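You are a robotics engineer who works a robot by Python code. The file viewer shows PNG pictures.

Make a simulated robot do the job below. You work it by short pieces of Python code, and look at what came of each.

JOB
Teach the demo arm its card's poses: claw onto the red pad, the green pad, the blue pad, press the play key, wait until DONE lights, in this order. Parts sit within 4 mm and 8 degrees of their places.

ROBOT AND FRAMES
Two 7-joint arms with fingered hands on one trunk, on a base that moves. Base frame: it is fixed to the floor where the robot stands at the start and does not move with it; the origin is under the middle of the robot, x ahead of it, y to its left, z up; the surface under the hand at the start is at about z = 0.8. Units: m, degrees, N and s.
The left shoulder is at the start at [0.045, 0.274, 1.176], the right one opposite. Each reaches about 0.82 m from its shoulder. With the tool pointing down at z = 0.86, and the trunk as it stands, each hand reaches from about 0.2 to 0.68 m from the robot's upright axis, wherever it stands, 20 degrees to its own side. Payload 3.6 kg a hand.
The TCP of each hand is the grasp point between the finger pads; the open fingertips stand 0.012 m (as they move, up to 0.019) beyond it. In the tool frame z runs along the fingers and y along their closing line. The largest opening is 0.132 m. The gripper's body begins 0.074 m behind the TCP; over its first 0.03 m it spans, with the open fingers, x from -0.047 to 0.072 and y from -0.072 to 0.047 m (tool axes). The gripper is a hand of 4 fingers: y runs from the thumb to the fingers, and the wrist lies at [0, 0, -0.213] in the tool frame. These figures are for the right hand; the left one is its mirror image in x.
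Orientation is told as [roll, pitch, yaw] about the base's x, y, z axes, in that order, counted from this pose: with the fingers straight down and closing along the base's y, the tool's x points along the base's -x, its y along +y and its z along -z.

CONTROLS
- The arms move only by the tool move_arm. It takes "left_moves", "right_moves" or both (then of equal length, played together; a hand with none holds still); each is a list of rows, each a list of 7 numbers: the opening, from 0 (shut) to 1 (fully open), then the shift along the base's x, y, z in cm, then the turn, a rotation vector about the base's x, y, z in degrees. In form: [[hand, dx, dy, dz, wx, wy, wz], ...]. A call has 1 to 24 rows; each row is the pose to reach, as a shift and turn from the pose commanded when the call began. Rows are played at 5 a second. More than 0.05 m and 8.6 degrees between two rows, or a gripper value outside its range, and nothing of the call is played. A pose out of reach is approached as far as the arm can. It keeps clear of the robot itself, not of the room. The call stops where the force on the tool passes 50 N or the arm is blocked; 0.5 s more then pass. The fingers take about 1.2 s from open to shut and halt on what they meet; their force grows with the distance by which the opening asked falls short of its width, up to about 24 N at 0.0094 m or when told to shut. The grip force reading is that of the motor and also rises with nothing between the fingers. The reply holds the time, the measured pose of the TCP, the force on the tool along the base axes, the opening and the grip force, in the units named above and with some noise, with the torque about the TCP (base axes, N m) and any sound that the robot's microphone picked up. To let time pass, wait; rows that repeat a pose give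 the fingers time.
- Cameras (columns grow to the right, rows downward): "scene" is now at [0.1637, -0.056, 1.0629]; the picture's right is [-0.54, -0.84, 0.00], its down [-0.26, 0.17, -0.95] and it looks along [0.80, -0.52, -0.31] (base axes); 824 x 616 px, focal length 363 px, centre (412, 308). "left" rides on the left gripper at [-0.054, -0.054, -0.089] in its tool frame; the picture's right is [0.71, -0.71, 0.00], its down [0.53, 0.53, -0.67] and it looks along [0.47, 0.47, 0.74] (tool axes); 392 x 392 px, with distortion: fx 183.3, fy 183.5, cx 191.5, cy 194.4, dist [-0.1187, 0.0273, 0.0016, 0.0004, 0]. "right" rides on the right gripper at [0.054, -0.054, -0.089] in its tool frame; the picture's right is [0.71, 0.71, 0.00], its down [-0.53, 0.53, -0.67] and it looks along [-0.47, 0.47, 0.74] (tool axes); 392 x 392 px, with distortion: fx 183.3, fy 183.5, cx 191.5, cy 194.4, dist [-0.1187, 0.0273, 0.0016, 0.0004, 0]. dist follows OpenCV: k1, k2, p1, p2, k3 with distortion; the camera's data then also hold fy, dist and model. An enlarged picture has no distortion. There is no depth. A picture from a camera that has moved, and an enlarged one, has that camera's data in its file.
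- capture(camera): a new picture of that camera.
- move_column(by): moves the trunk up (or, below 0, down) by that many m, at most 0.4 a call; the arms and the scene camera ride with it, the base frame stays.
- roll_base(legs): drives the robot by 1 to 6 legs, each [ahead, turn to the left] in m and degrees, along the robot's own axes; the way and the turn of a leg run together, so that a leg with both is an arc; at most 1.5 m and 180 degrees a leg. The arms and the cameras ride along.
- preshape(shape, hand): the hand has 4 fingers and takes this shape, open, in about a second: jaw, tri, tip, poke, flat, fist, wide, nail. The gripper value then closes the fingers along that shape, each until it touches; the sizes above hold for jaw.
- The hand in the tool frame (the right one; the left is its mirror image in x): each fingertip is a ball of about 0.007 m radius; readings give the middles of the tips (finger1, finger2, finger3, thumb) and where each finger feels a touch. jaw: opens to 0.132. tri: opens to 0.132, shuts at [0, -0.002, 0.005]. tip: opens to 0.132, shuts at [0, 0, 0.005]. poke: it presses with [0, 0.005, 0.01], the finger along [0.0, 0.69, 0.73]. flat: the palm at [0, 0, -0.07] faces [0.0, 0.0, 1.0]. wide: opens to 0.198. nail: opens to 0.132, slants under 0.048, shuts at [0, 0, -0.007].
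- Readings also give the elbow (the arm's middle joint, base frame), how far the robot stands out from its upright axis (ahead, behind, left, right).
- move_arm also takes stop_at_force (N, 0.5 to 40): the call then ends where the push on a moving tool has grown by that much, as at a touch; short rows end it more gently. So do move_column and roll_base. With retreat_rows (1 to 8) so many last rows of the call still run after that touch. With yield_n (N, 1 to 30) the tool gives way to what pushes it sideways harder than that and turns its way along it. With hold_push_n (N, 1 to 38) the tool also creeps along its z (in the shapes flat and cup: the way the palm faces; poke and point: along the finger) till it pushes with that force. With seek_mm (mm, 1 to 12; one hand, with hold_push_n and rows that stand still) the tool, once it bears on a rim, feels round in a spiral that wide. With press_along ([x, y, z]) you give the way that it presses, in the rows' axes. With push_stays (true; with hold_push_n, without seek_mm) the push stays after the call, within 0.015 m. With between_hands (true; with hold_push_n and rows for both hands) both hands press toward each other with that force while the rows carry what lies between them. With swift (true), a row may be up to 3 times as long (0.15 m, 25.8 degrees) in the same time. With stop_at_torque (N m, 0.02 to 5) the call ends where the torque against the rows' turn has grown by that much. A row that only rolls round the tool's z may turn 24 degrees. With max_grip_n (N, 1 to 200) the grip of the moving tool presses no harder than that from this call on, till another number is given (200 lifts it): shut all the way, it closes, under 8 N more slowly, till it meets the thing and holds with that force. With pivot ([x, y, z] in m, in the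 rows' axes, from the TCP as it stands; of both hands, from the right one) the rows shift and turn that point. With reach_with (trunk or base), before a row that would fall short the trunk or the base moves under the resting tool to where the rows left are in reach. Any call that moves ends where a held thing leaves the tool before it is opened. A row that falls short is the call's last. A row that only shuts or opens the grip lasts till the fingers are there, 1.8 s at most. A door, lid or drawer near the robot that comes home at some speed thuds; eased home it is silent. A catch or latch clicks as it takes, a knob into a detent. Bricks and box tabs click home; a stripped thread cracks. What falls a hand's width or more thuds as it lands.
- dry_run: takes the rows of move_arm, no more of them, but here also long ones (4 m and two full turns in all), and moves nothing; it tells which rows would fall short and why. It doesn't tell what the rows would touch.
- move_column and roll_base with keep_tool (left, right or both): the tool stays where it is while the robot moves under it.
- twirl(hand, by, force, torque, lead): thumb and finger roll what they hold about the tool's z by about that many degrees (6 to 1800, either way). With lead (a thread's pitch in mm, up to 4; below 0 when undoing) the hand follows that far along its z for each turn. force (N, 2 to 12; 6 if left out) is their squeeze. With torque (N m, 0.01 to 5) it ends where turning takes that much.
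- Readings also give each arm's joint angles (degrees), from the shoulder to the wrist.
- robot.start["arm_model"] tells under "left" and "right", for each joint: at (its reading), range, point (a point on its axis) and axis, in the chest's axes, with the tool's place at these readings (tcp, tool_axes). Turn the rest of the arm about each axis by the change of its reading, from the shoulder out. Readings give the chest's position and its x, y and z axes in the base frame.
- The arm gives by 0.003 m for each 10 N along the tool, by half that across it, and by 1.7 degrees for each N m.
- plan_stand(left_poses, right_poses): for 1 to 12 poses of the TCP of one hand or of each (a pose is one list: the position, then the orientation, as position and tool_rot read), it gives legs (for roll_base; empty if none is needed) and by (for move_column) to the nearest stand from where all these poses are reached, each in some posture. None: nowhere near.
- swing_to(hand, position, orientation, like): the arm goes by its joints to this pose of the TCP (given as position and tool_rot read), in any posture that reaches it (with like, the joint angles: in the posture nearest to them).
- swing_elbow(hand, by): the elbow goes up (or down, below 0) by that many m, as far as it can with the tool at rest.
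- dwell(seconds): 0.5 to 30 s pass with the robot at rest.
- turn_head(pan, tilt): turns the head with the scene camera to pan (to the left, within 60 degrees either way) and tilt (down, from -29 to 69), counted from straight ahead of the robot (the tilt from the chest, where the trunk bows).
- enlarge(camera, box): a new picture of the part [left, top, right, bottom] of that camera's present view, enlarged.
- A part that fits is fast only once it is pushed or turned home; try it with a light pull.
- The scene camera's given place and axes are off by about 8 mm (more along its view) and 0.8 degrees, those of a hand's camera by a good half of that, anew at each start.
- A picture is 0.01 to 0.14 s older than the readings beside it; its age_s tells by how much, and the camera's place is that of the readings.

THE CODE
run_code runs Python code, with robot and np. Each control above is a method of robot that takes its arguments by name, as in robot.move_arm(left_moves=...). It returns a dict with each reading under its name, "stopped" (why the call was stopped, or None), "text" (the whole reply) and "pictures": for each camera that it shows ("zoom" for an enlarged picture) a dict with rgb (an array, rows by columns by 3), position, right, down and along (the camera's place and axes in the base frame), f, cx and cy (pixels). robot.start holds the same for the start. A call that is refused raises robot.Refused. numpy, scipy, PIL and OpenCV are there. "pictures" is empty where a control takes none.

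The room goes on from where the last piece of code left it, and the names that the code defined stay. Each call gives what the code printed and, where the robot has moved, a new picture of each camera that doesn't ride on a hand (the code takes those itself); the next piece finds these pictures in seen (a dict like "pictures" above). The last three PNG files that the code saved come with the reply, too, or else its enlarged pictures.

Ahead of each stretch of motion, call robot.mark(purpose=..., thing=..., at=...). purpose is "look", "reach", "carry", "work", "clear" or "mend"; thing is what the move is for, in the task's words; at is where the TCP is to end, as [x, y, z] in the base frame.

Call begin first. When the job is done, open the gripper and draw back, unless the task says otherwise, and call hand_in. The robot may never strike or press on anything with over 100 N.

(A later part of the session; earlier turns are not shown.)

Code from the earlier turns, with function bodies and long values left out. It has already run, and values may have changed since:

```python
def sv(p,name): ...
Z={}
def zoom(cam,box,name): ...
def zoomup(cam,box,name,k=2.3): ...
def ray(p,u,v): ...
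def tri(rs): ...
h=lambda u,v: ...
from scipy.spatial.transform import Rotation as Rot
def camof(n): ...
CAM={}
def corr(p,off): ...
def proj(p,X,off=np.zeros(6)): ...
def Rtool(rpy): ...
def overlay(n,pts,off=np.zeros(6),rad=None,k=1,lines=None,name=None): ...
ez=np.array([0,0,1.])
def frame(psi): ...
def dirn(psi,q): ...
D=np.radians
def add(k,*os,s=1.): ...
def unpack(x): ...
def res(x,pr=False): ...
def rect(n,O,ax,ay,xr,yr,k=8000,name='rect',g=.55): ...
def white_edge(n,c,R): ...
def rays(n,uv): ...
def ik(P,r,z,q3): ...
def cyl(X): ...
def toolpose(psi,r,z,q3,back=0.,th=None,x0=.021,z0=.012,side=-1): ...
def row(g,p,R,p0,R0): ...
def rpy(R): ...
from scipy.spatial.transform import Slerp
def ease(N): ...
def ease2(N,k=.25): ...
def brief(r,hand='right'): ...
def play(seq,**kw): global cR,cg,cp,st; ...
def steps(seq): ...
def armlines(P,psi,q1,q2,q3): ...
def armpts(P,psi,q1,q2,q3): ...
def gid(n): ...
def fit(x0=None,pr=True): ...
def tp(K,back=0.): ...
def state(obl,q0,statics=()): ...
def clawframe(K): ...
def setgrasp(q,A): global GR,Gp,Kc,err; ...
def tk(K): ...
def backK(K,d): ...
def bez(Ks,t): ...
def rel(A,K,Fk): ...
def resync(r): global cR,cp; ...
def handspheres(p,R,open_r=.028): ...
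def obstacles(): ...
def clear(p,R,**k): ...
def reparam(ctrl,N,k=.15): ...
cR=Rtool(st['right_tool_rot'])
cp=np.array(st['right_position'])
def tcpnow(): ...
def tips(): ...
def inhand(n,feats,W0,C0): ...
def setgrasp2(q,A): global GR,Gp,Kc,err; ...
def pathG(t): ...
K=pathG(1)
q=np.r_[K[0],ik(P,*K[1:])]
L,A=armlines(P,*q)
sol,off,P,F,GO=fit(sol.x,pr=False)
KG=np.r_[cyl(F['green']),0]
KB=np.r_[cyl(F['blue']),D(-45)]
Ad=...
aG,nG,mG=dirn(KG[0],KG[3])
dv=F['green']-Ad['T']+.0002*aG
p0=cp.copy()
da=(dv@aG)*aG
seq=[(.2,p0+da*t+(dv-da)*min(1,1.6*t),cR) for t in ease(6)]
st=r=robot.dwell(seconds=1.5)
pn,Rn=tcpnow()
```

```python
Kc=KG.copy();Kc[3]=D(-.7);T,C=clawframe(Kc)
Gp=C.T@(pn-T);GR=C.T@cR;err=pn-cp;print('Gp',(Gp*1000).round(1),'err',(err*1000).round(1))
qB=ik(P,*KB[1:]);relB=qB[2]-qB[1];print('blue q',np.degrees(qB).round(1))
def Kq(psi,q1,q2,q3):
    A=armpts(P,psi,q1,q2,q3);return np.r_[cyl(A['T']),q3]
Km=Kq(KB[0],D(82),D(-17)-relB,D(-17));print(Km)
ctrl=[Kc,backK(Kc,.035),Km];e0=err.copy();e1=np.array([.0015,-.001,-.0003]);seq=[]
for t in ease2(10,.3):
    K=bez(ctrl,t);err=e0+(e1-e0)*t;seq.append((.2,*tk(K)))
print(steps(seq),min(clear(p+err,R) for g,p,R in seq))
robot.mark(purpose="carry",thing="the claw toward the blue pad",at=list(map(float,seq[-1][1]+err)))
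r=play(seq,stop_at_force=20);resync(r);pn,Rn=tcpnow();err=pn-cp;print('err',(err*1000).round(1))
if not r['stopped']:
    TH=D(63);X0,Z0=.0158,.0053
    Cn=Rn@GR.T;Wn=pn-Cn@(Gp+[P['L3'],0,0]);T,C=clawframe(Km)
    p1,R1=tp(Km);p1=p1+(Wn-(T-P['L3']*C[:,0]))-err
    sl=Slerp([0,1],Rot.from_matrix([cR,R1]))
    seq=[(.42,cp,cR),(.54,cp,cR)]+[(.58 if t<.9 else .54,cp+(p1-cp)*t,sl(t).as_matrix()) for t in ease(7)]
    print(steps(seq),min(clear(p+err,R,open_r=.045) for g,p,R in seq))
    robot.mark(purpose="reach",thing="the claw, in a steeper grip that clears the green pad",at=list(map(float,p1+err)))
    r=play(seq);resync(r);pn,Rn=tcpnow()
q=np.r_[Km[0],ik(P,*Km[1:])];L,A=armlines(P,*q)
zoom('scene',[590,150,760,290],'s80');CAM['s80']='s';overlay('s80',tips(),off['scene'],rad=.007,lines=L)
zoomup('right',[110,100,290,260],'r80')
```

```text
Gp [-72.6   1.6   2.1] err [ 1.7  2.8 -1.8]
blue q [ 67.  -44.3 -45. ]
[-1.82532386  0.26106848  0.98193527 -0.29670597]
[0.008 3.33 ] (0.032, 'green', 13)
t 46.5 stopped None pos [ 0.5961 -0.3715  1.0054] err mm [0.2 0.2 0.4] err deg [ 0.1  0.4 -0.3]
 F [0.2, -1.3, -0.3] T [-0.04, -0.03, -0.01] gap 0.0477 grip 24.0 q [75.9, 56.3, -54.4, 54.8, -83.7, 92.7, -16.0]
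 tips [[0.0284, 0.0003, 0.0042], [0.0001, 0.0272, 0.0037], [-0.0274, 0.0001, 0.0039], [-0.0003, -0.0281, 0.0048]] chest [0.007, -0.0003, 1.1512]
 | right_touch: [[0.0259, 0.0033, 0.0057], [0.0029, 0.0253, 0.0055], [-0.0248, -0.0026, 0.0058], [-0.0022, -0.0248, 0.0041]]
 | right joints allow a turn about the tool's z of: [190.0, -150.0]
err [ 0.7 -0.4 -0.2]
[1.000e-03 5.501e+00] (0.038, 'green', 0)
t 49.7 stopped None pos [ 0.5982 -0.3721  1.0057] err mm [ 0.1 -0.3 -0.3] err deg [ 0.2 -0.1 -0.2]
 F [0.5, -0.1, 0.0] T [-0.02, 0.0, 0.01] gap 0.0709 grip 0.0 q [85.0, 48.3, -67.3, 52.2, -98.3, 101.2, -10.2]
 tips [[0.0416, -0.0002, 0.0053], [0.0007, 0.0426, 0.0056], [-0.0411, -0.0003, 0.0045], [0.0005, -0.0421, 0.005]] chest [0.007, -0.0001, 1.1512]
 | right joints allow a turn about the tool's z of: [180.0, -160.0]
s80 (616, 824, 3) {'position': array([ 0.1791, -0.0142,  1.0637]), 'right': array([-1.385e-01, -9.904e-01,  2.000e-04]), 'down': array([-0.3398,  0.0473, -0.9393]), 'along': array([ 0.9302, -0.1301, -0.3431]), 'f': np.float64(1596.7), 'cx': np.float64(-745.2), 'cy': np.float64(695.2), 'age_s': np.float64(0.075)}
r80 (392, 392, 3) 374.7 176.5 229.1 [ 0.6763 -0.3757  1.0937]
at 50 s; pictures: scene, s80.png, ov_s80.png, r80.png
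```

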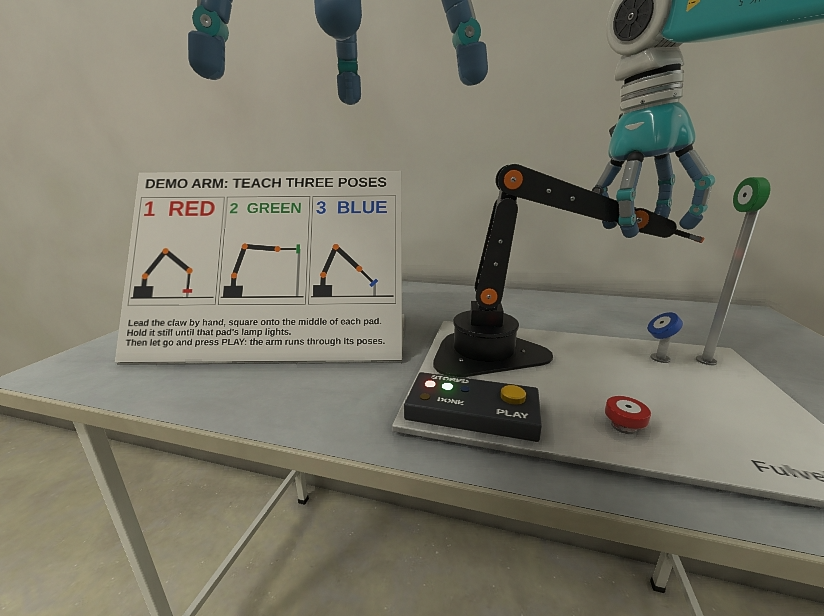

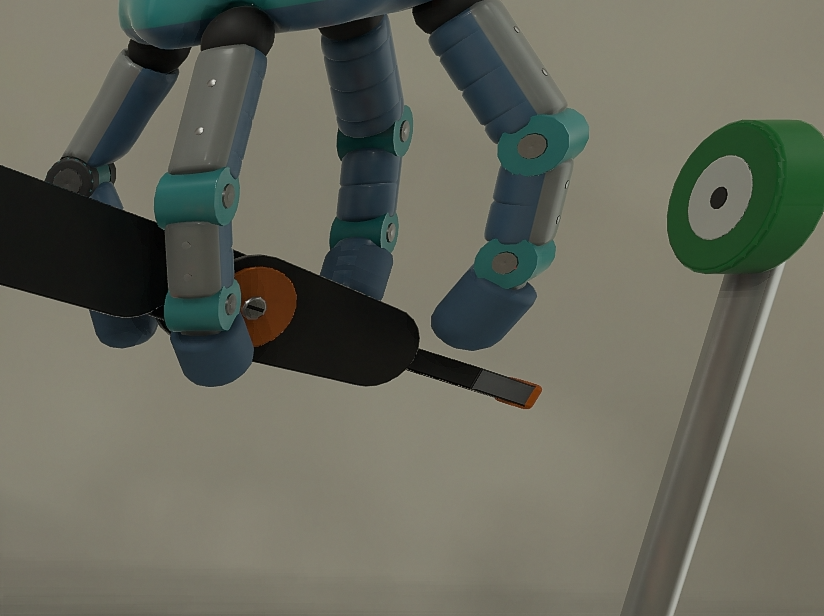

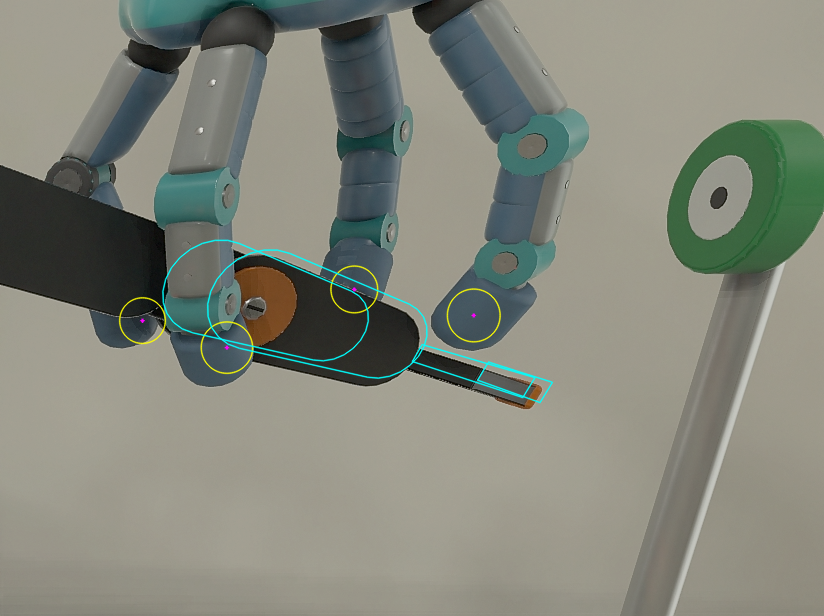

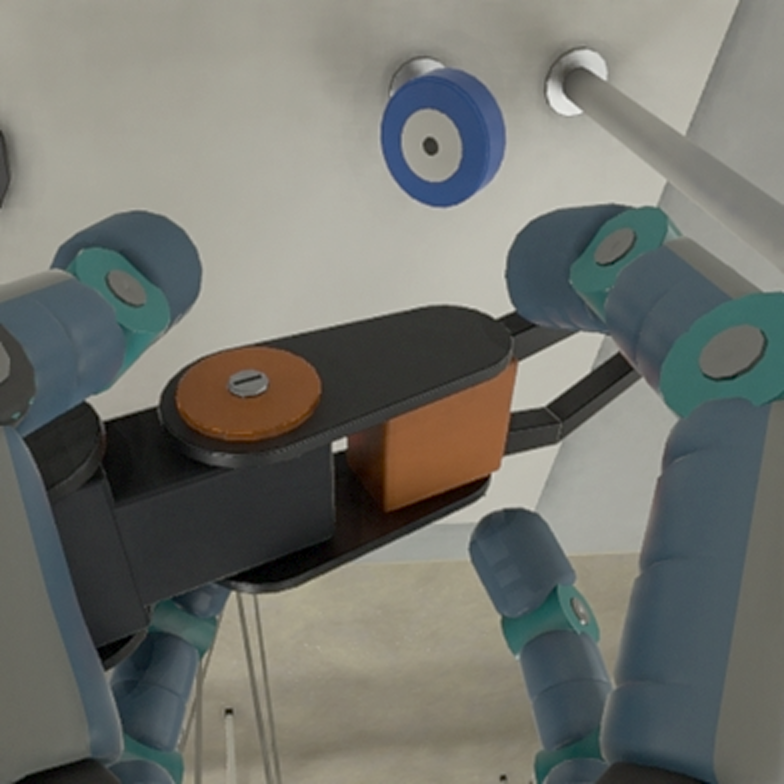

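```python
qe,Ae=state([('wrist','s80',254,308,.7),('tTN','s80',542,387,2),('tBN','s80',530,409,2),('kTN','s80',481,370,1.5),('kBN','s80',473,390,1.5),('wristF','r80',*h(248,380),.8),('bBN','r80',*h(387,512),1.2),('bFN','r80',*h(501,468),1.2),('bFF','r80',*h(517,360),1.5),('kTN','r80',*h(559,441),1.5)],q,
 [('green','s80',718.5,197.5,.5),('blue','r80',*h(430.5,145.5),.6)])
Ke=np.r_[cyl(Ae['T']),qe[3]];T,C=clawframe(Ke);print('TCP from pivot (state)',((pn-Ae['W'])@C*1000).round(1),'rel',np.degrees(qe[3]-qe[2]))
Wh,Ch,g_=inhand('r80',[('wristF',248,380),('bBN',387,512),('bFN',501,468),('bFF',517,360),('kTN',559,441)],Ae['W'],C)
print('want',(np.array([X0*np.sin(TH)+Z0*np.cos(TH),X0*np.cos(TH)-Z0*np.sin(TH)])*1000).round(1))
shut=np.array([[.028,0,.0042],[0,.028,.0042],[-.028,0,.0042],[0,-.028,.0042]])
for W_,C_ in((Ae['W'],C),(Wh,Ch)):
    c_=((pn+shut@Rn.T-W_)@C_*1000);print(c_.round(1).tolist(),'margins',(10.5-np.hypot(c_[:2,0]-36,c_[:2,1])).round(1),(13.5-np.hypot(c_[2:,0],c_[2:,1])).round(1))
```

```text
q [-104.85   82.7   -17.17  -16.95] tip [ 0.5815 -0.4373  0.98  ] res 2.0 [('right', array([-0.3, -0.4, -0.4])), ('scene', array([0., 0., 0.]))]
TCP from pivot (state) [17.4  5.7 -0. ] rel 0.22492818654597616
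TCP from pivot [16.5  6.7 -1.9] theta 63.9 dW [-2.1 -0.1 -1.4] res 1.3
want [16.5  2.5]
[[36.9, 10.9, -19.9], [37.0, 10.9, 19.7], [1.7, -6.9, 19.8], [1.6, -6.9, -19.8]] margins [-0.5 -0.5] [6.4 6.4]
[[36.2, 11.8, -21.5], [36.0, 11.4, 18.1], [0.5, -6.0, 17.7], [0.7, -5.5, -21.9]] margins [-1.4 -0.9] [7.4 7.9]
at 50 s; pictures: none, as the robot has not moved
```

```python
dv=C@np.array([-.0006,-.0037,.0005]);p0=cp.copy();p1=p0+dv
seq=[(.51,p0+.6*dv,cR),(.47,p1,cR)]+[(g,p1,cR) for g in(.42,.35,.28,.2,.2,.2)]
robot.mark(purpose="reach",thing="the claw, in a steeper grip that clears the green pad",at=list(map(float,pn+dv)))
r=play(seq);resync(r);pn,Rn=tcpnow()
zoom('scene',[590,150,760,290],'s81');CAM['s81']='s'
zoomup('right',[110,100,290,260],'r81')
zoom('scene',[570,0,824,230],'s82');CAM['s82']='s'
```

```text
t 51.6 stopped None pos [ 0.598  -0.3711  1.0025] err mm [-0.1 -1.1 -0.1] err deg [ 0.2 -0.1 -0. ]
 F [-0.4, 0.3, -0.3] T [-0.01, 0.02, 0.03] gap 0.0505 grip 23.7 q [84.6, 48.1, -67.4, 52.3, -98.4, 100.8, -10.0]
 tips [[0.0277, -0.0003, 0.0029], [0.0, 0.027, 0.003], [-0.0273, -0.001, 0.0034], [-0.0007, -0.0279, 0.0029]] chest [0.007, -0.0003, 1.1512]
 | right_mean force: [-0.8, 0.08, 0.09]
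 | right_touch: [[0.0263, 0.0034, 0.0052], [0.0033, 0.0248, 0.0055], [-0.0249, -0.002, 0.0031], [-0.0028, -0.0262, 0.0032]]
 | right joints allow a turn about the tool's z of: [180.0, -160.0]
s81 (616, 824, 3) {'position': array([ 0.1791, -0.0143,  1.0637]), 'right': array([-0.1385, -0.9904,  0.    ]), 'down': array([-0.3398,  0.0475, -0.9393]), 'along': array([ 0.9302, -0.1301, -0.3431]), 'f': np.float64(1596.7), 'cx': np.float64(-745.2), 'cy': np.float64(695.2), 'age_s': np.float64(0.063)}
r81 (392, 392, 3) 374.7 176.5 229.1 [ 0.6765 -0.375   1.0879]
s82 (616, 824, 3) {'position': array([ 0.1791, -0.0143,  1.0637]), 'right': array([-0.1385, -0.9904,  0.    ]), 'down': array([-0.3398,  0.0475, -0.9393]), 'along': array([ 0.9302, -0.1301, -0.3431]), 'f': np.float64(971.9), 'cx': np.float64(-279.4), 'cy': np.float64(824.9), 'age_s': np.float64(0.063)}
at 52 s; pictures: scene, s81.png, r81.png, s82.png
```

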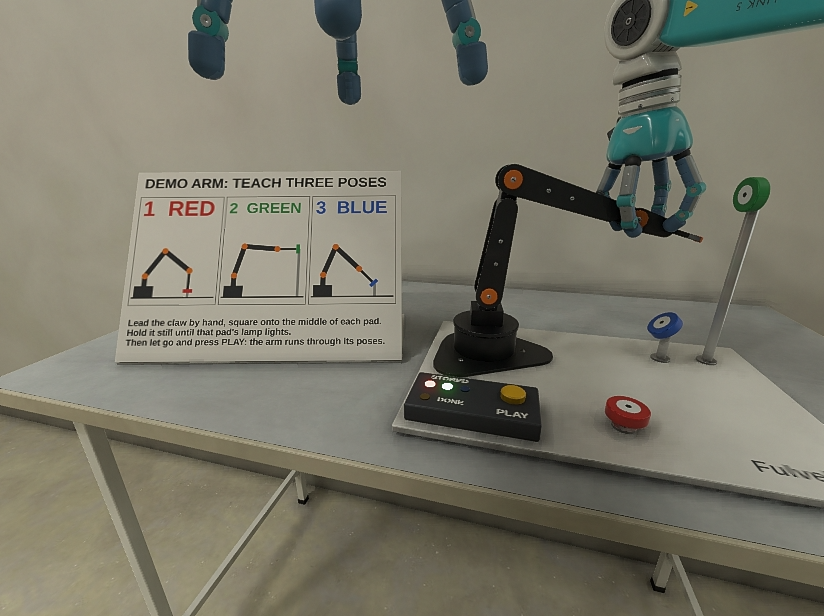

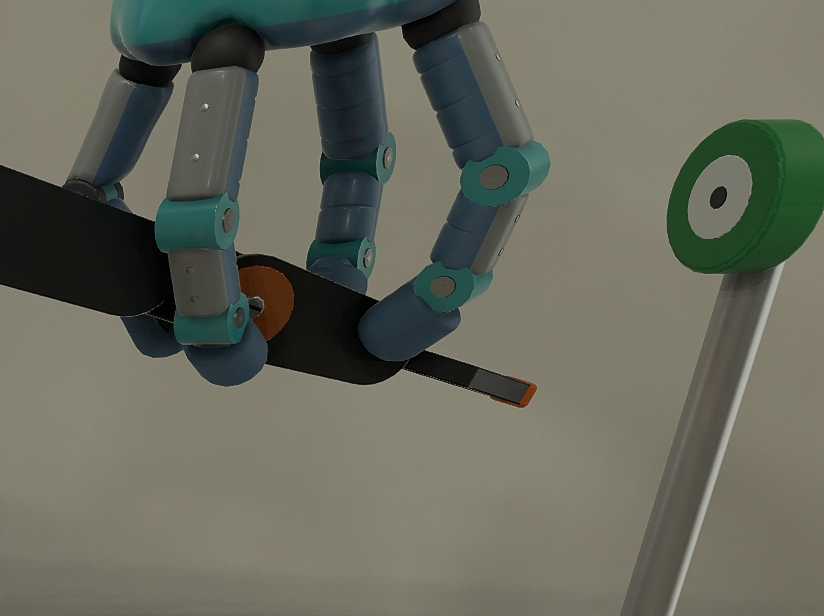

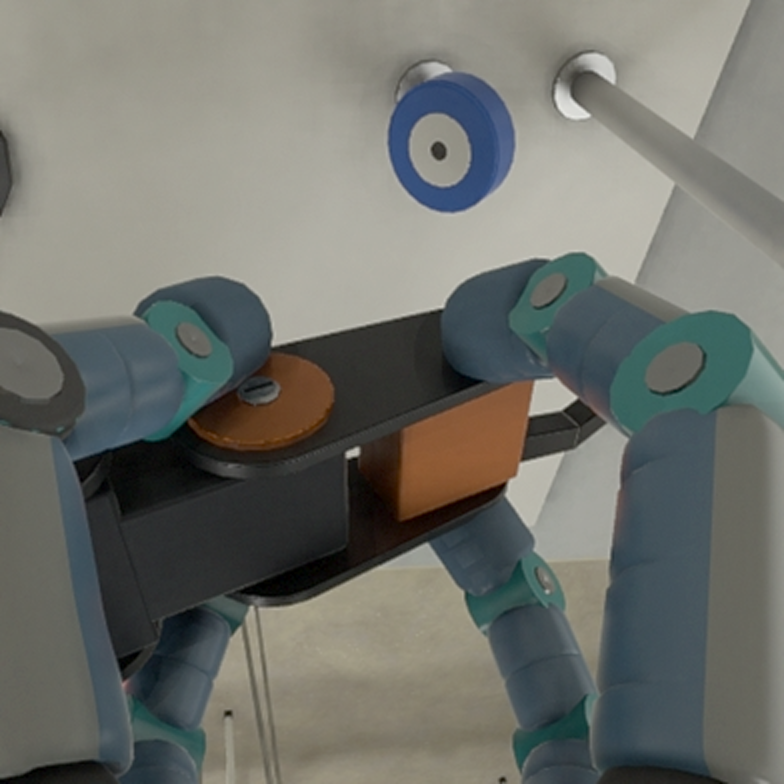

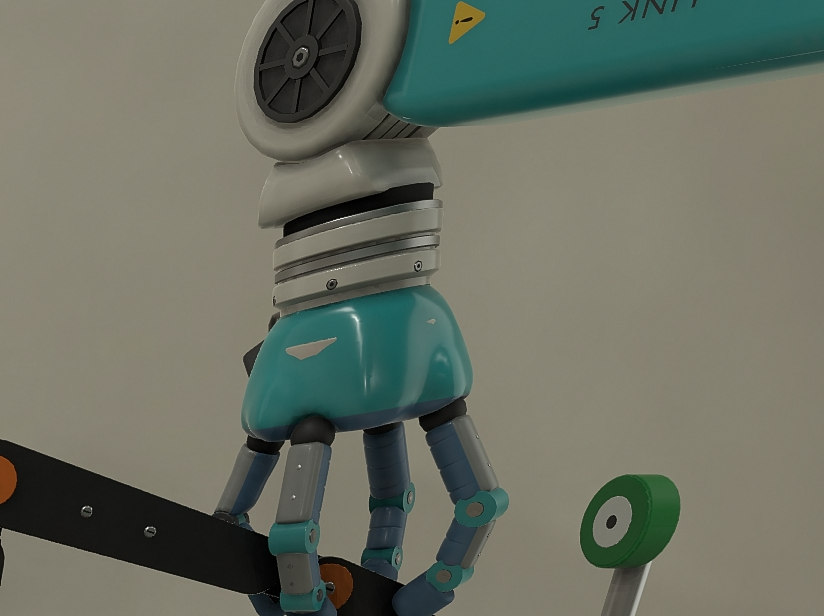

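```python
print('elbow',st['right_elbow'])
qf,Af=state([('tTN','s81',537,385,2),('tBN','s81',524,407,2),('kTN','s81',477,368,1.5),('kBN','s81',468,388,1.5),('wristF','r81',*h(259,388),.8),('bBN','r81',*h(400,521),1.2),('bFN','r81',*h(517,476),1.2),('kTN','r81',*h(578,447),1.5),('f1','s82',87,511.5,.7),('f2','s82',150,531.5,.7)],qe,
 [('green','s81',718,197.5,.5),('blue','r81',*h(438.5,150.5),.6)])
setgrasp2(qf,Af)
ctrl=[Kc,backK(KB,.05)+[0,0,0,D(8)],backK(KB,.012)]
Ks=[bez(ctrl,t) for t in ease2(14,.3)];seq=[(.2,*tk(K)) for K in Ks]
for K,s_ in list(zip(Ks,seq))[1::2]: q_=np.degrees(ik(P,*K[1:]));print(K[1:3].round(3),q_.round(1),(q_[2]-q_[1]).round(1),clear(s_[1]+err,s_[2]))
print(steps(seq),clear(tk(KB)[0]+err,tk(KB)[1]))
robot.mark(purpose="carry",thing="the claw onto the blue pad",at=list(map(float,tk(KB)[0]+err)))
r=play(seq,stop_at_force=15);resync(r);pn,Rn=tcpnow();print('elbow',st['right_elbow'])
K=Ks[-1];q=np.r_[K[0],ik(P,*K[1:])];L,A=armlines(P,*q)
zoom('scene',[580,245,720,350],'s90');CAM['s90']='s'
zoom('scene',[455,60,824,335],'s91');CAM['s91']='s'
zoomup('right',[140,90,340,280],'r90')
for n_,ks in(('s90',['tTN','tBN','tTF','kTN','kBN']),('s91',['elbow','shoulder'])): print({k:proj(Z[n_],A[k],off['scene'])[0].round(0).tolist() for k in ks})
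print(proj(Z['r90'],np.array([F['blue'],A['T']]),off['right'])*2)
```

```text
elbow [0.3278, -0.4155, 1.1863]
q [-104.22   82.58  -17.24  -16.79] tip [ 0.5842 -0.4383  0.9801] res 1.4 [('right', array([-0.8,  0.1, -0.7])), ('scene', array([ 0.1, -0. ,  0. ]))]
Gp [-71.7   0.    2. ] err [ 1.1 -1.2 -1.9] lateral axis in claw frame [ 0.006  0.002 -1.   ]
[0.254 0.973] [ 83.7 -19.1 -18.7] 0.3 (0.062, 'green', 10)
[0.24  0.952] [ 85.7 -24.2 -24.2] 0.0 (0.069, 'green', 10)
[0.227 0.926] [ 85.6 -30.7 -31. ] -0.3 (0.074, 'green', 0)
[0.221 0.905] [ 82.7 -36.3 -36.7] -0.5 (0.068, 'green', 0)
[0.222 0.888] [ 77.8 -40.4 -41.4] -1.0 (0.054, 'green', 3)
[0.226 0.878] [ 73.5 -42.1 -44.2] -2.1 (0.036, 'green', 3)
[0.229 0.876] [ 71.9 -42.4 -45. ] -2.6 (0.03, 'green', 3)
[0.011 3.497] (0.018, 'green', 3)
t 56.0 stopped None pos [ 0.6004 -0.3568  0.928 ] err mm [ 0.4  1.2 -0.1] err deg [ 0.2 -0.  -0.1]
 F [0.0, 4.6, 0.7] T [-0.09, -0.08, -0.11] gap 0.0505 grip 23.8 q [68.2, 53.6, -54.5, 55.9, -84.3, 83.5, -16.9]
 tips [[0.0294, -0.0007, 0.0029], [0.0, 0.027, 0.003], [-0.0273, -0.001, 0.0034], [-0.0007, -0.0279, 0.0029]] chest [0.0063, -0.0001, 1.1511]
 | right_touch: [[0.0255, 0.0032, 0.0059], [0.0024, 0.0249, 0.0059], [-0.0239, -0.0014, 0.0021], [-0.0019, -0.0255, 0.0028]]
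 | right joints allow a turn about the tool's z of: [190.0, -150.0]
elbow [0.295, -0.4595, 1.1306]
s90 (616, 824, 3) {'position': array([ 0.179 , -0.0138,  1.0638]), 'right': array([-1.385e-01, -9.904e-01,  6.000e-04]), 'down': array([-0.3398,  0.0469, -0.9393]), 'along': array([ 0.9303, -0.1303, -0.343 ]), 'f': np.float64(2129.0), 'cx': np.float64(-984.3), 'cy': np.float64(369.6), 'age_s': np.float64(0.088)}
s91 (616, 824, 3) {'position': array([ 0.179 , -0.0138,  1.0638]), 'right': array([-1.385e-01, -9.904e-01,  6.000e-04]), 'down': array([-0.3398,  0.0469, -0.9393]), 'along': array([ 0.9303, -0.1303, -0.343 ]), 'f': np.float64(810.4), 'cx': np.float64(-96.0), 'cy': np.float64(554.8), 'age_s': np.float64(0.088)}
r90 (392, 392, 3) 326.4 96.5 216.5 [ 0.6686 -0.4029  1.0119]
{'tTN': [471.0, 417.0], 'tBN': [447.0, 434.0], 'tTF': [453.0, 404.0], 'kTN': [430.0, 360.0], 'kBN': [408.0, 375.0]}
{'elbow': [182.0, 280.0], 'shoulder': [76.0, 530.0]}
[[527.62179028 312.29834405]
 [489.75215008 325.28233294]]
at 56 s; pictures: scene, s90.png, s91.png, r90.png
```

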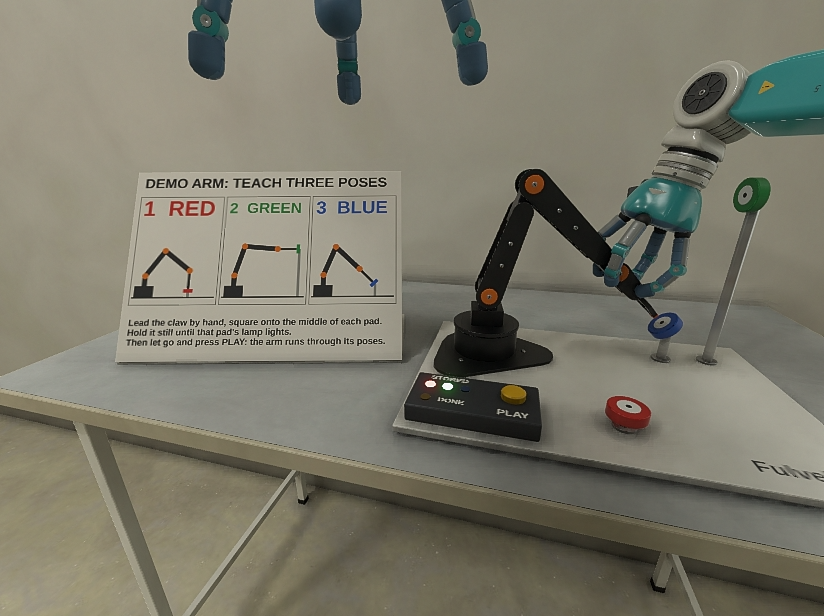

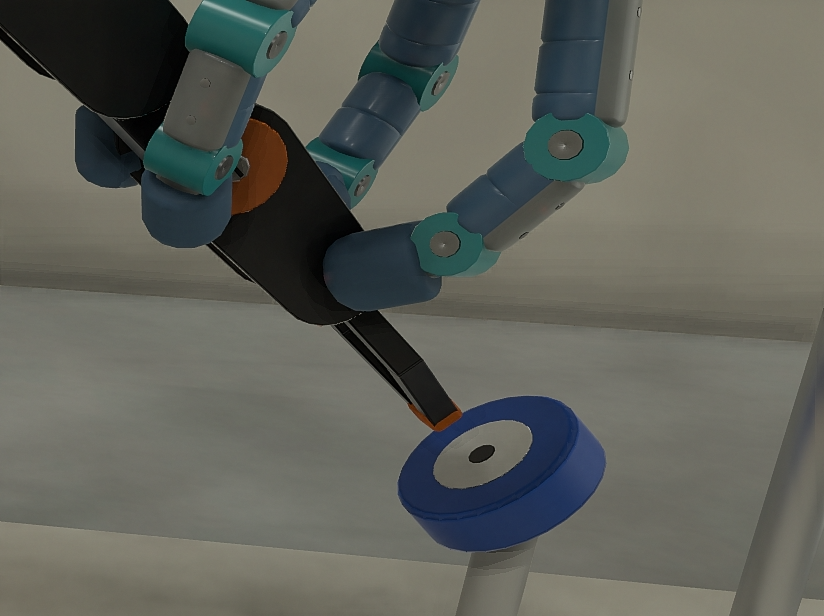

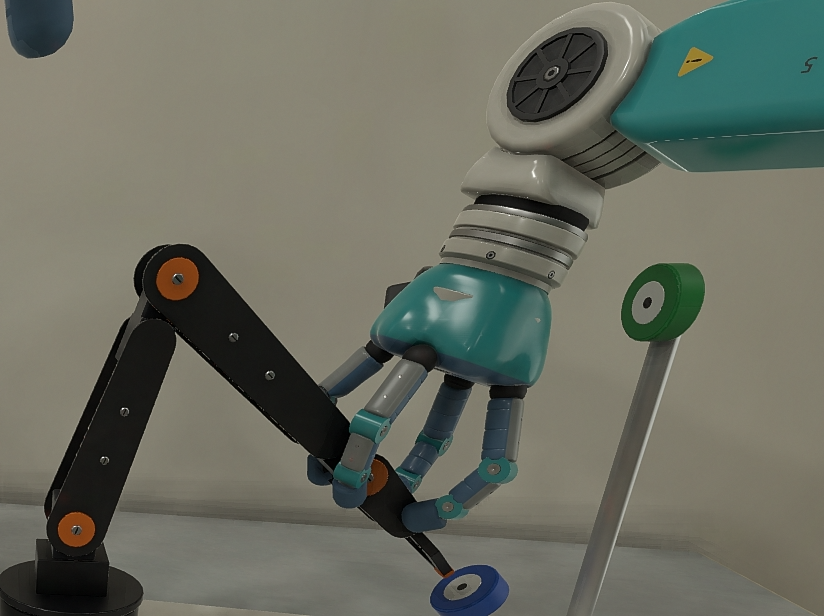

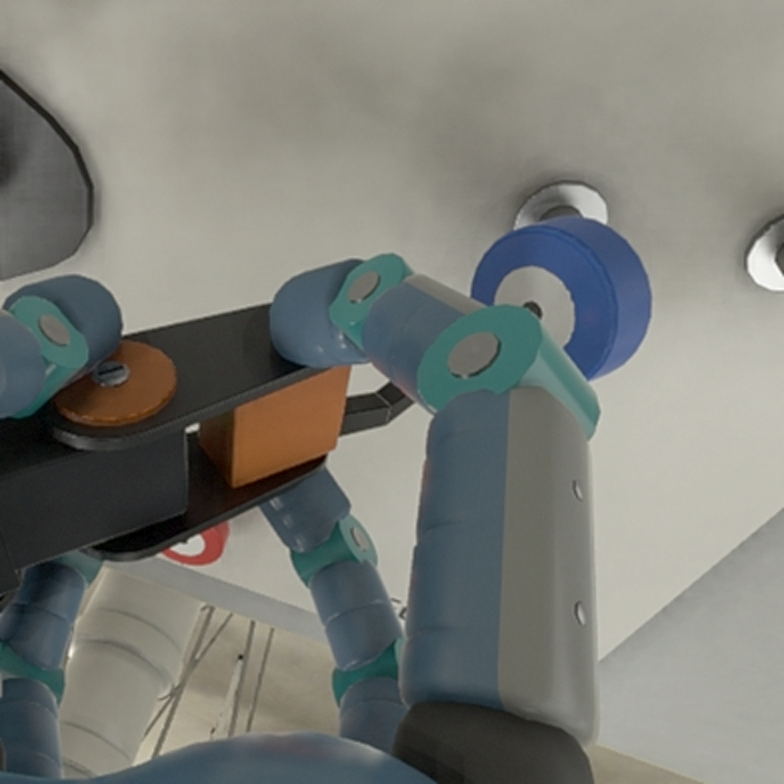

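```python
qh,Ah=state([('elbow','s91',177.5,278.5,.7),('shoulder','s91',76,530,.7),('f1','s91',233.5,337.5,.7),('f2','s91',270,375,.7),('u1','s91',124.5,411.5,.7),('u2','s91',104.5,460.5,.7),
 ('tTN','s90',463,414,2),('tBN','s90',438,432,2),('kTN','s90',423,360,1.5),('kBN','s90',399,376,1.5),('wristF','r90',*h(111,371),.8),('bBN','r90',*h(232,487),1),('bFN','r90',*h(335,448),1),('kTN','r90',*h(388,423),1.5)],q,
 [('green','s91',647,302.5,.5),('blue','s90',481.5,453.5,.5),('blue','r90',*h(532,312),.9)])
off_=rel(Ah,KB,F['blue']);print('tip - pad (a,n,m) mm',off_)
assert -17<off_[0]<-9 and np.abs(off_[1:]).max()<4
aB,nB,mB=dirn(KB[0],KB[3]);dv=F['blue']-Ah['T']+.0003*aB;p0=cp.copy();da=(dv@aB)*aB
seq=[(.2,p0+da*t+(dv-da)*min(1,1.6*t),cR) for t in ease(6)]
robot.mark(purpose="carry",thing="the claw onto the blue pad",at=list(map(float,pn+dv)))
r=play(seq,stop_at_force=5);resync(r)
robot.mark(purpose="work",thing="hold the claw still on the blue pad",at=list(map(float,r['right_position'])))
st=r=robot.dwell(seconds=1.5);brief(r);pn,Rn=tcpnow()
zoom('scene',[580,245,720,350],'s92');CAM['s92']='s'
zoom('scene',[400,350,540,455],'s93');CAM['s93']='s'
```

```text
q [-104.86   72.79  -42.69  -44.69] tip [ 0.5897 -0.4063  0.876 ] res 1.2 [('right', array([-0.6,  0.1,  0. ])), ('scene', array([ 0., -0.,  0.]))]
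tip - pad (a,n,m) mm [-14.   -1.3   1.1]
t 57.8 stopped None pos [ 0.5975 -0.3659  0.9202] err mm [-0.7  3.   1.3] err deg [ 0.4 -0.   0.1]
 F [0.2, 3.5, 2.1] T [-0.01, -0.1, 0.04] gap 0.0505 grip 23.8 q [67.1, 54.0, -54.3, 55.0, -83.9, 82.9, -18.9]
 tips [[0.028, -0.0001, 0.0024], [0.0, 0.027, 0.003], [-0.0273, -0.001, 0.0034], [-0.0007, -0.0279, 0.0029]] chest [0.0062, -0.0002, 1.1511]
 | right_touch: [[0.0261, 0.0033, 0.0053], [0.0032, 0.0246, 0.0066], [-0.024, -0.0016, 0.003], [-0.0018, -0.0261, 0.0042]]
 | right joints allow a turn about the tool's z of: [190.0, -150.0]
t 59.2 stopped None pos [ 0.5975 -0.3663  0.92  ] err mm [-0.7  2.6  1.1] err deg [ 0.3 -0.1  0.2]
 F [-0.5, 2.7, 1.9] T [-0.06, -0.05, 0.04] gap 0.0505 grip 24.2 q [67.1, 54.0, -54.4, 55.0, -83.9, 82.9, -18.9]
 tips [[0.028, -0.0001, 0.0024], [0.0, 0.027, 0.003], [-0.0273, -0.001, 0.0034], [-0.0007, -0.0279, 0.0029]] chest [0.0062, -0.0002, 1.1511]
 | right_mean force: [0.35, 3.95, 1.05]
 | right_touch: [[0.0258, 0.0038, 0.0064], [0.0028, 0.0254, 0.0056], [-0.0239, -0.0019, 0.0029], [-0.0028, -0.0259, 0.003]]
s92 (616, 824, 3) {'position': array([ 0.179 , -0.0139,  1.0638]), 'right': array([-1.385e-01, -9.904e-01,  5.000e-04]), 'down': array([-0.3397,  0.047 , -0.9394]), 'along': array([ 0.9303, -0.1302, -0.343 ]), 'f': np.float64(2129.0), 'cx': np.float64(-984.3), 'cy': np.float64(369.6), 'age_s': np.float64(0.068)}
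s93 (616, 824, 3) {'position': array([ 0.179 , -0.0139,  1.0638]), 'right': array([-1.385e-01, -9.904e-01,  5.000e-04]), 'down': array([-0.3397,  0.047 , -0.9394]), 'along': array([ 0.9303, -0.1302, -0.343 ]), 'f': np.float64(2129.0), 'cx': np.float64(71.7), 'cy': np.float64(-246.4), 'age_s': np.float64(0.068)}
at 59 s; pictures: scene, s92.png, s93.png
```

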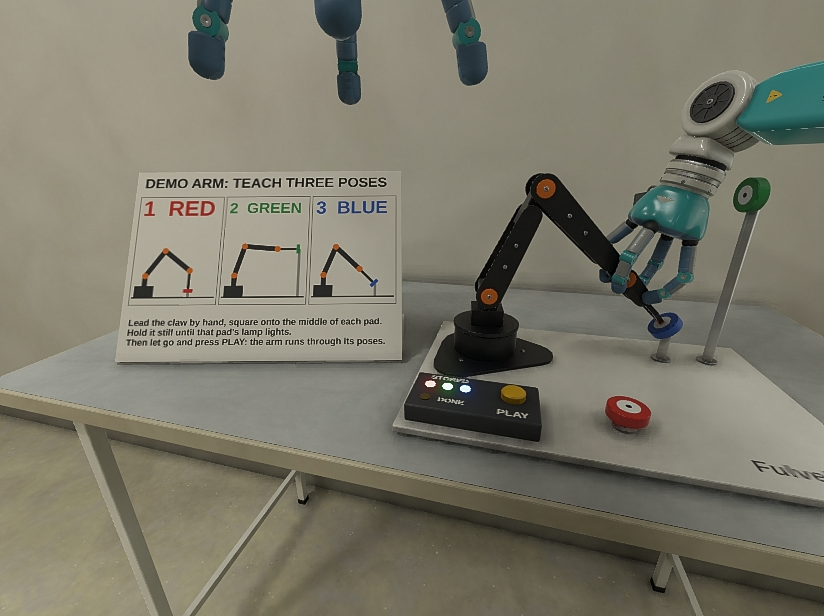

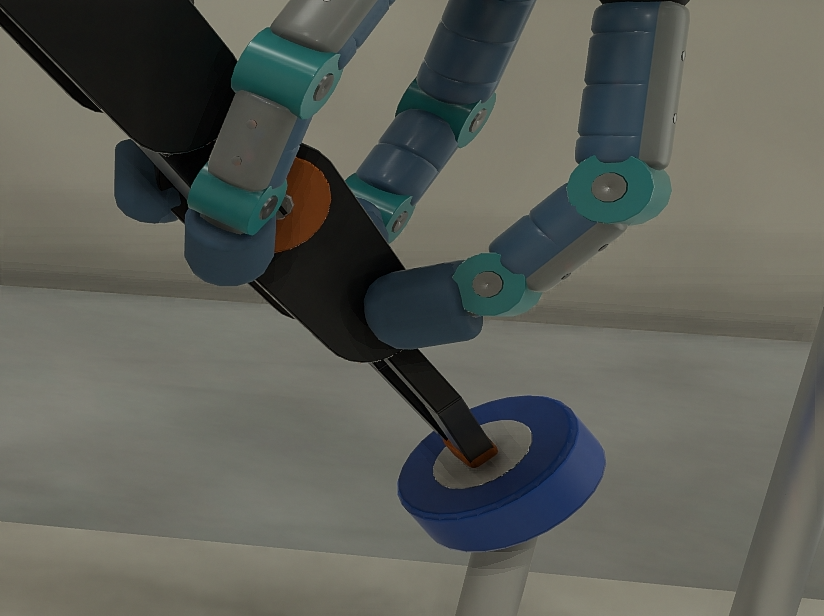

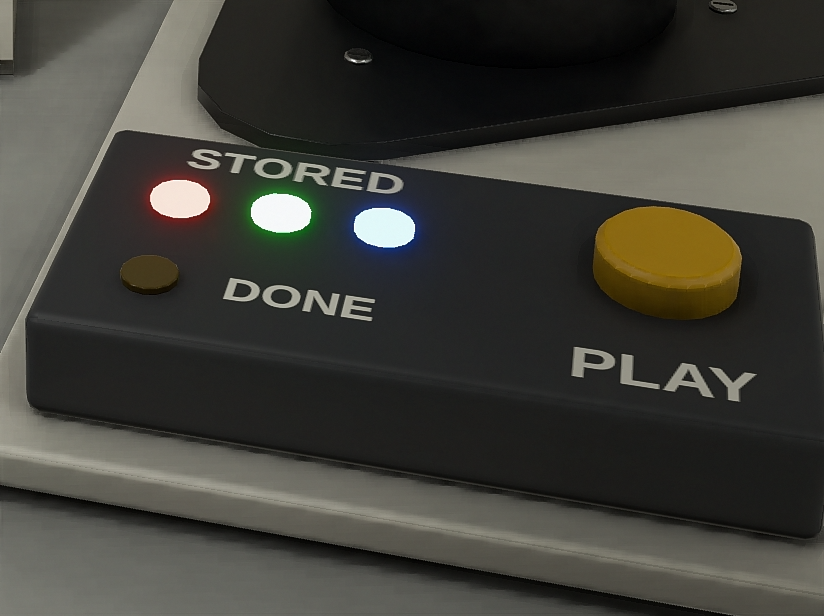

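```python
p0=cp.copy();ctrl=[p0,p0+[0,.003,.13],p0+[-.01,.006,.25],np.array([.36,-.38,1.14])]
seq=[(.42,p0,cR),(.58,p0,cR),(.68,p0,cR)]+[(.7+.3*max(0,(t-.6)/.4),bez(ctrl,t),cR) for t in ease2(16,.3)]
err=pn-cp;print(steps(seq),[clear(p+err,R,open_r=.053)[0] for g,p,R in seq[2:]])
d=robot.dry_run(right_moves=[row(*s_,cp,cR) for s_ in seq]);print(d['text'])
assert 'every row is in reach' in d['text']
robot.mark(purpose="clear",thing="the demo arm's claw",at=[.36,-.38,1.14])
r=play(seq);resync(r)
zoom('scene',[580,245,720,350],'s94');CAM['s94']='s'
print(r['left_position'],r['left_tool_rot'])
```

```text
[0.039 0.   ] [0.019, 0.022, 0.028, 0.03, 0.032, 0.04, 0.045, 0.046, 0.051, 0.058, 0.07, 0.088, 0.112, 0.137, 0.158, 0.173, 0.177]
every row is in reach
right fingertips at the last pose, as now bent (base frame): [[0.375, -0.402, 1.13], [0.337, -0.391, 1.131], [0.347, -0.356, 1.143], [0.385, -0.366, 1.143]]
t 64.8 stopped None pos [ 0.3606 -0.3797  1.1389] err mm [ 0.6  0.3 -1.1] err deg [-0.   0.1 -0.1]
 F [-0.4, 0.6, -0.9] T [0.0, -0.06, 0.02] gap 0.1317 grip 0.0 q [64.8, 101.3, -37.5, 111.5, -54.7, 92.3, 5.8]
 tips [[0.0731, 0.0007, 0.005], [-0.0003, 0.0723, 0.0049], [-0.0735, 0.0004, 0.0057], [0.0002, -0.0731, 0.0048]] chest [0.0061, -0.0006, 1.1511]
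 | right joints allow a turn about the tool's z of: [160.0, -190.0]
s94 (616, 824, 3) {'position': array([ 0.1788, -0.0143,  1.0638]), 'right': array([-1.384e-01, -9.904e-01,  1.000e-04]), 'down': array([-0.3396,  0.0474, -0.9394]), 'along': array([ 0.9303, -0.1301, -0.3429]), 'f': np.float64(2129.0), 'cx': np.float64(-984.3), 'cy': np.float64(369.6), 'age_s': np.float64(0.09)}
[0.4188, -0.0145, 1.1237] [-0.1, 0.1, 0.1]
at 65 s; pictures: scene, s94.png
```

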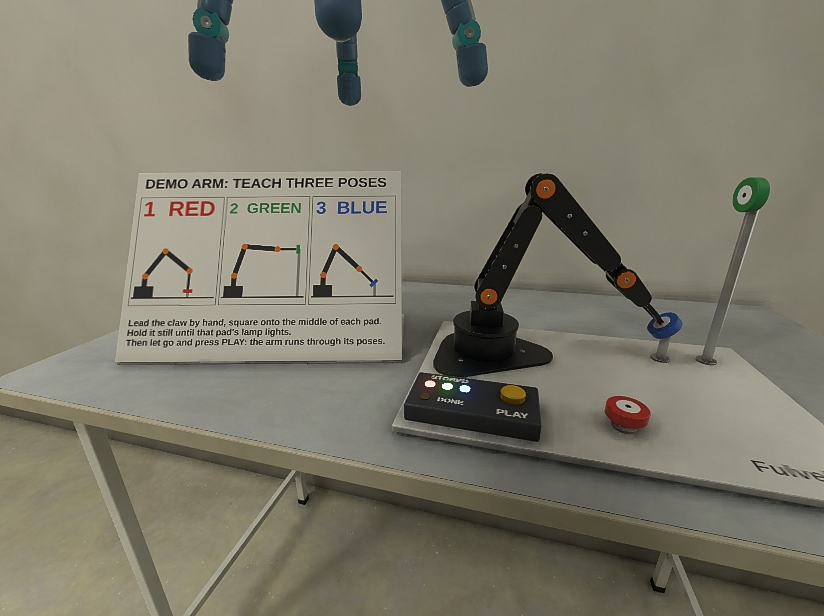

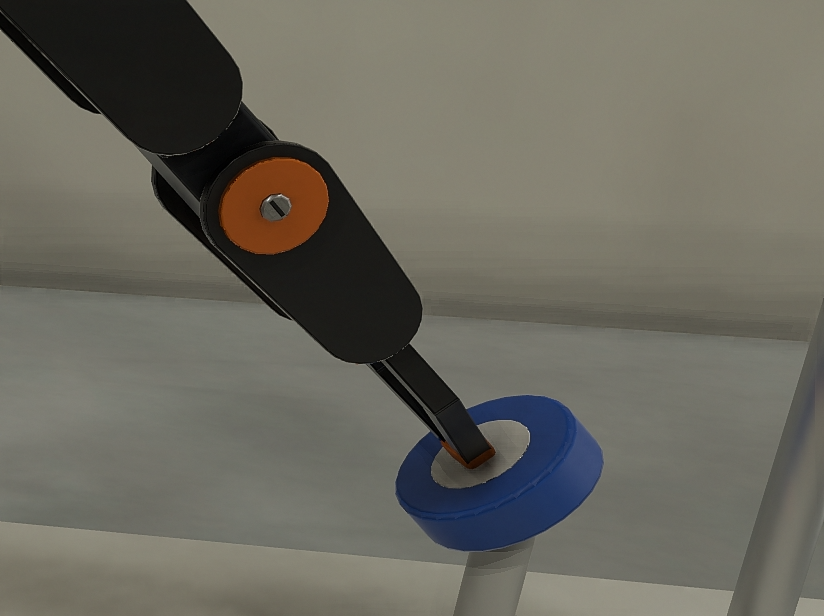

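```python
robot.mark(purpose="reach",thing="the play key",at=[float(F['play'][0]),float(F['play'][1]),float(F['play'][2]+.012)])
st=r=robot.preshape(shape='poke',hand='left')
print(r['left_position'],r['left_tool_rot'],r['left_fingertips'],r['left_finger_gap'],r['left_shape'],r['left_joint angles'])
zoom('scene',[230,0,450,140],'s95');CAM['s95']='s'
```

```text
[0.4189, -0.0145, 1.1237] [-0.1, 0.0, 0.1] [[-0.0169, -0.0001, -0.0262], [0.0003, 0.0168, -0.0236], [0.0167, 0.0002, -0.0259], [-0.0001, 0.0028, 0.0048]] 0.0001 poke [114.6, 27.4, -76.9, 80.0, -65.4, 93.1, -12.6]
s95 (616, 824, 3) {'position': array([ 0.1788, -0.0143,  1.0638]), 'right': array([-0.1384, -0.9904,  0.    ]), 'down': array([-0.3396,  0.0474, -0.9394]), 'along': array([ 0.9303, -0.1301, -0.3429]), 'f': np.float64(1359.2), 'cx': np.float64(681.7), 'cy': np.float64(1153.6), 'age_s': np.float64(0.064)}
at 66 s; pictures: scene, s95.png
```

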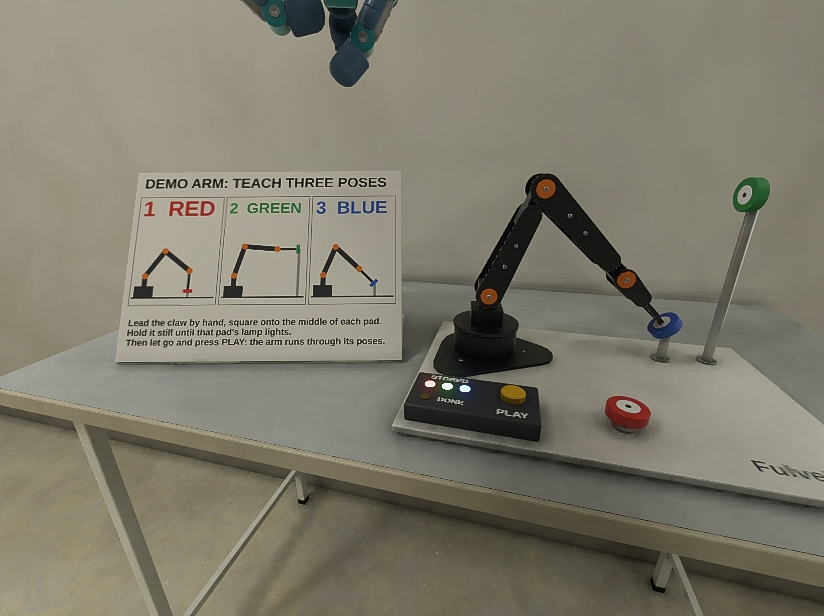

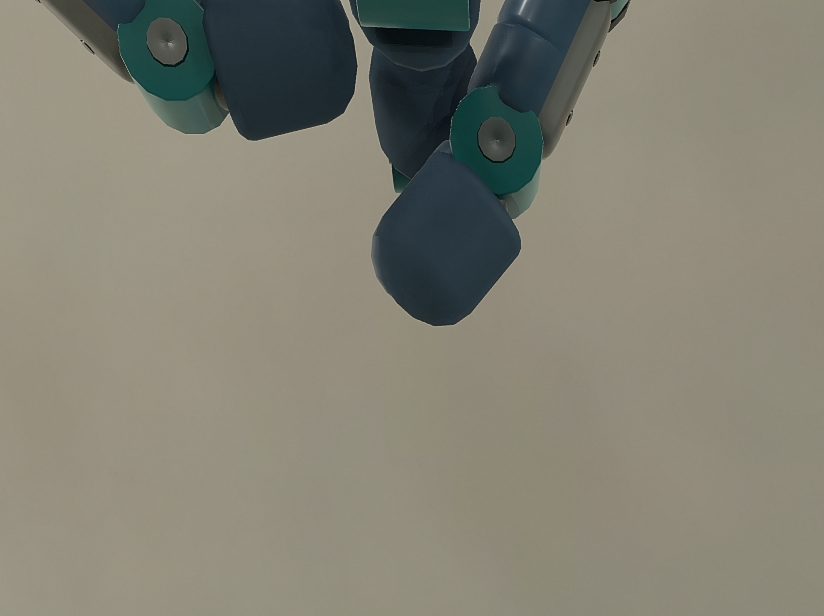

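```python
lp,lR=np.array(st['left_position']),Rtool([0,0,0])
def playL(seq,**kw):
    global lp,lR,st
    r=robot.move_arm(left_moves=[row(g,p,R,lp,lR) for g,p,R in seq],**kw);st=r;_,lp,lR=seq[-1]
    print('t',r['clock'],r['stopped'],'pos',r['left_position'],'cmd',lp.round(4),'rot',r['left_tool_rot'],'F',r['left_wrist_force'],r['left_fingertips'])
    for ln in r['text'].split('\n'):
        if not ln.startswith(('clock','right_','left_pos','left_tool','left_wrist','left_torque','left_finger','left_grip','left_shape','left_elbow','trunk','robot x','stands','chest','head')): print(' |',ln)
    return r
u=np.array([np.cos(D(130)),np.sin(D(130)),0])
Rp=Rot.from_rotvec(D(15)*np.cross(ez,u)).as_matrix()@Rtool([0,0,55]);print('tool z',Rp[:,2].round(3))
ball=np.array([0,.0022,.0048])
pk_=F['play']+.0075*ez-Rp@ball;p1=pk_+.012*ez
sl=Slerp([0,1],Rot.from_matrix([lR,Rp]));ctrl=[lp,p1+[-.01,.015,.12],p1]
seq=[(1.,bez(ctrl,t),sl(min(1,1.15*t)).as_matrix()) for t in ease2(16,.35)]
print(max(np.linalg.norm(b[1]-a[1]) for a,b in zip(seq[:-1],seq[1:])))
d=robot.dry_run(left_moves=[row(*s_,lp,lR) for s_ in seq]+[row(1.,pk_-.008*ez,Rp,lp,lR)]);print(d['text'])
assert 'every row is in reach' in d['text']
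robot.mark(purpose="reach",thing="the play key",at=list(map(float,p1)))
r=playL(seq)
tl=np.array(r['left_position'])+np.array(r['left_fingertips'])@Rtool(r['left_tool_rot']).T
zoom('scene',[430,320,590,440],'s96');CAM['s96']='s';overlay('s96',[tl[3],F['play']],off['scene'],rad=.007)
print((tl[3]-F['play']).round(4))
```

```text
tool z [ 0.166 -0.198 -0.966]
0.03337189547468573
left hand would fall short: row 11, 12, 13, 14, 15, 16, 17 (row 11: the arm would meet the robot's body; short by 0.009 m and 2.0 degrees; the last pose is in reach with the trunk moved by -0.35 m; with reach_with the robot looks for a place from which the rows are in reach)
left fingertips at the last pose, as now bent (base frame): [[0.499, -0.15, 0.869], [0.476, -0.155, 0.864], [0.48, -0.177, 0.872], [0.492, -0.168, 0.84]]
Traceback (most recent call last):
  File "code44", line 18, in <module>
    assert 'every row is in reach' in d['text']
           ^^^^^^^^^^^^^^^^^^^^^^^^^^^^^^^^^^^^
AssertionError
at 66 s; pictures: scene
```

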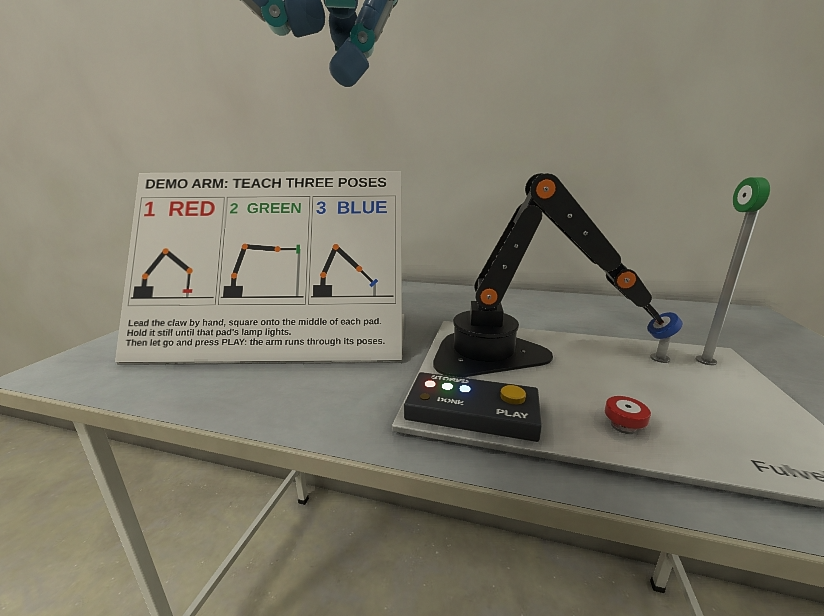

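```python
def variant(az,lean,yaw):
    u=np.array([np.cos(D(az)),np.sin(D(az)),0])
    Rp=Rot.from_rotvec(D(lean)*np.cross(ez,u)).as_matrix()@Rtool([0,0,yaw])
    pk_=F['play']+.0075*ez-Rp@ball;p1=pk_+.012*ez
    sl=Slerp([0,1],Rot.from_matrix([lR,Rp]));ctrl=[lp,p1+[-.01,.015,.12],p1]
    seq=[(1.,bez(ctrl,t),sl(min(1,1.15*t)).as_matrix()) for t in ease2(16,.35)]
    return seq,pk_,Rp
for v in[(130,25,55),(100,25,30),(90,25,10),(80,25,20),(90,28,45),(60,25,0),(90,15,0)]:
    seq,pk_,Rp=variant(*v)
    d=robot.dry_run(left_moves=[row(*s_,lp,lR) for s_ in seq]+[row(1.,pk_-.008*ez,Rp,lp,lR)]);print(v,d['text'].split('\n')[0][:230])
print(st['left_elbow'])
```

```text
(130, 25, 55) every row is in reach
(100, 25, 30) every row is in reach
(90, 25, 10) every row is in reach
(80, 25, 20) left hand would fall short: row 14, 15, 16, 17 (row 14: the arm would meet the robot's body; short by 0.01 m and 0.0 degrees; the last pose is in reach with the trunk moved by -0.05 m; with reach_with the robot looks for a place f
(90, 28, 45) every row is in reach
(60, 25, 0) left hand would fall short: row 10, 11, 12, 13, 14, 15, 16, 17 (row 10: the arm would meet the robot's body; short by 0.022 m and 2.0 degrees; no clear posture reaches the last pose from here; it does with the base 0.1 m ahead and
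(90, 15, 0) left hand would fall short: row 10, 11, 12, 13, 14, 15, 16, 17 (row 10: the arm would meet the robot's body; short by 0.009 m and 1.0 degrees; no clear posture reaches the last pose from here; it does with the base 0.1 m ahead and
[0.3293, 0.262, 1.3106]
at 66 s; pictures: scene
```

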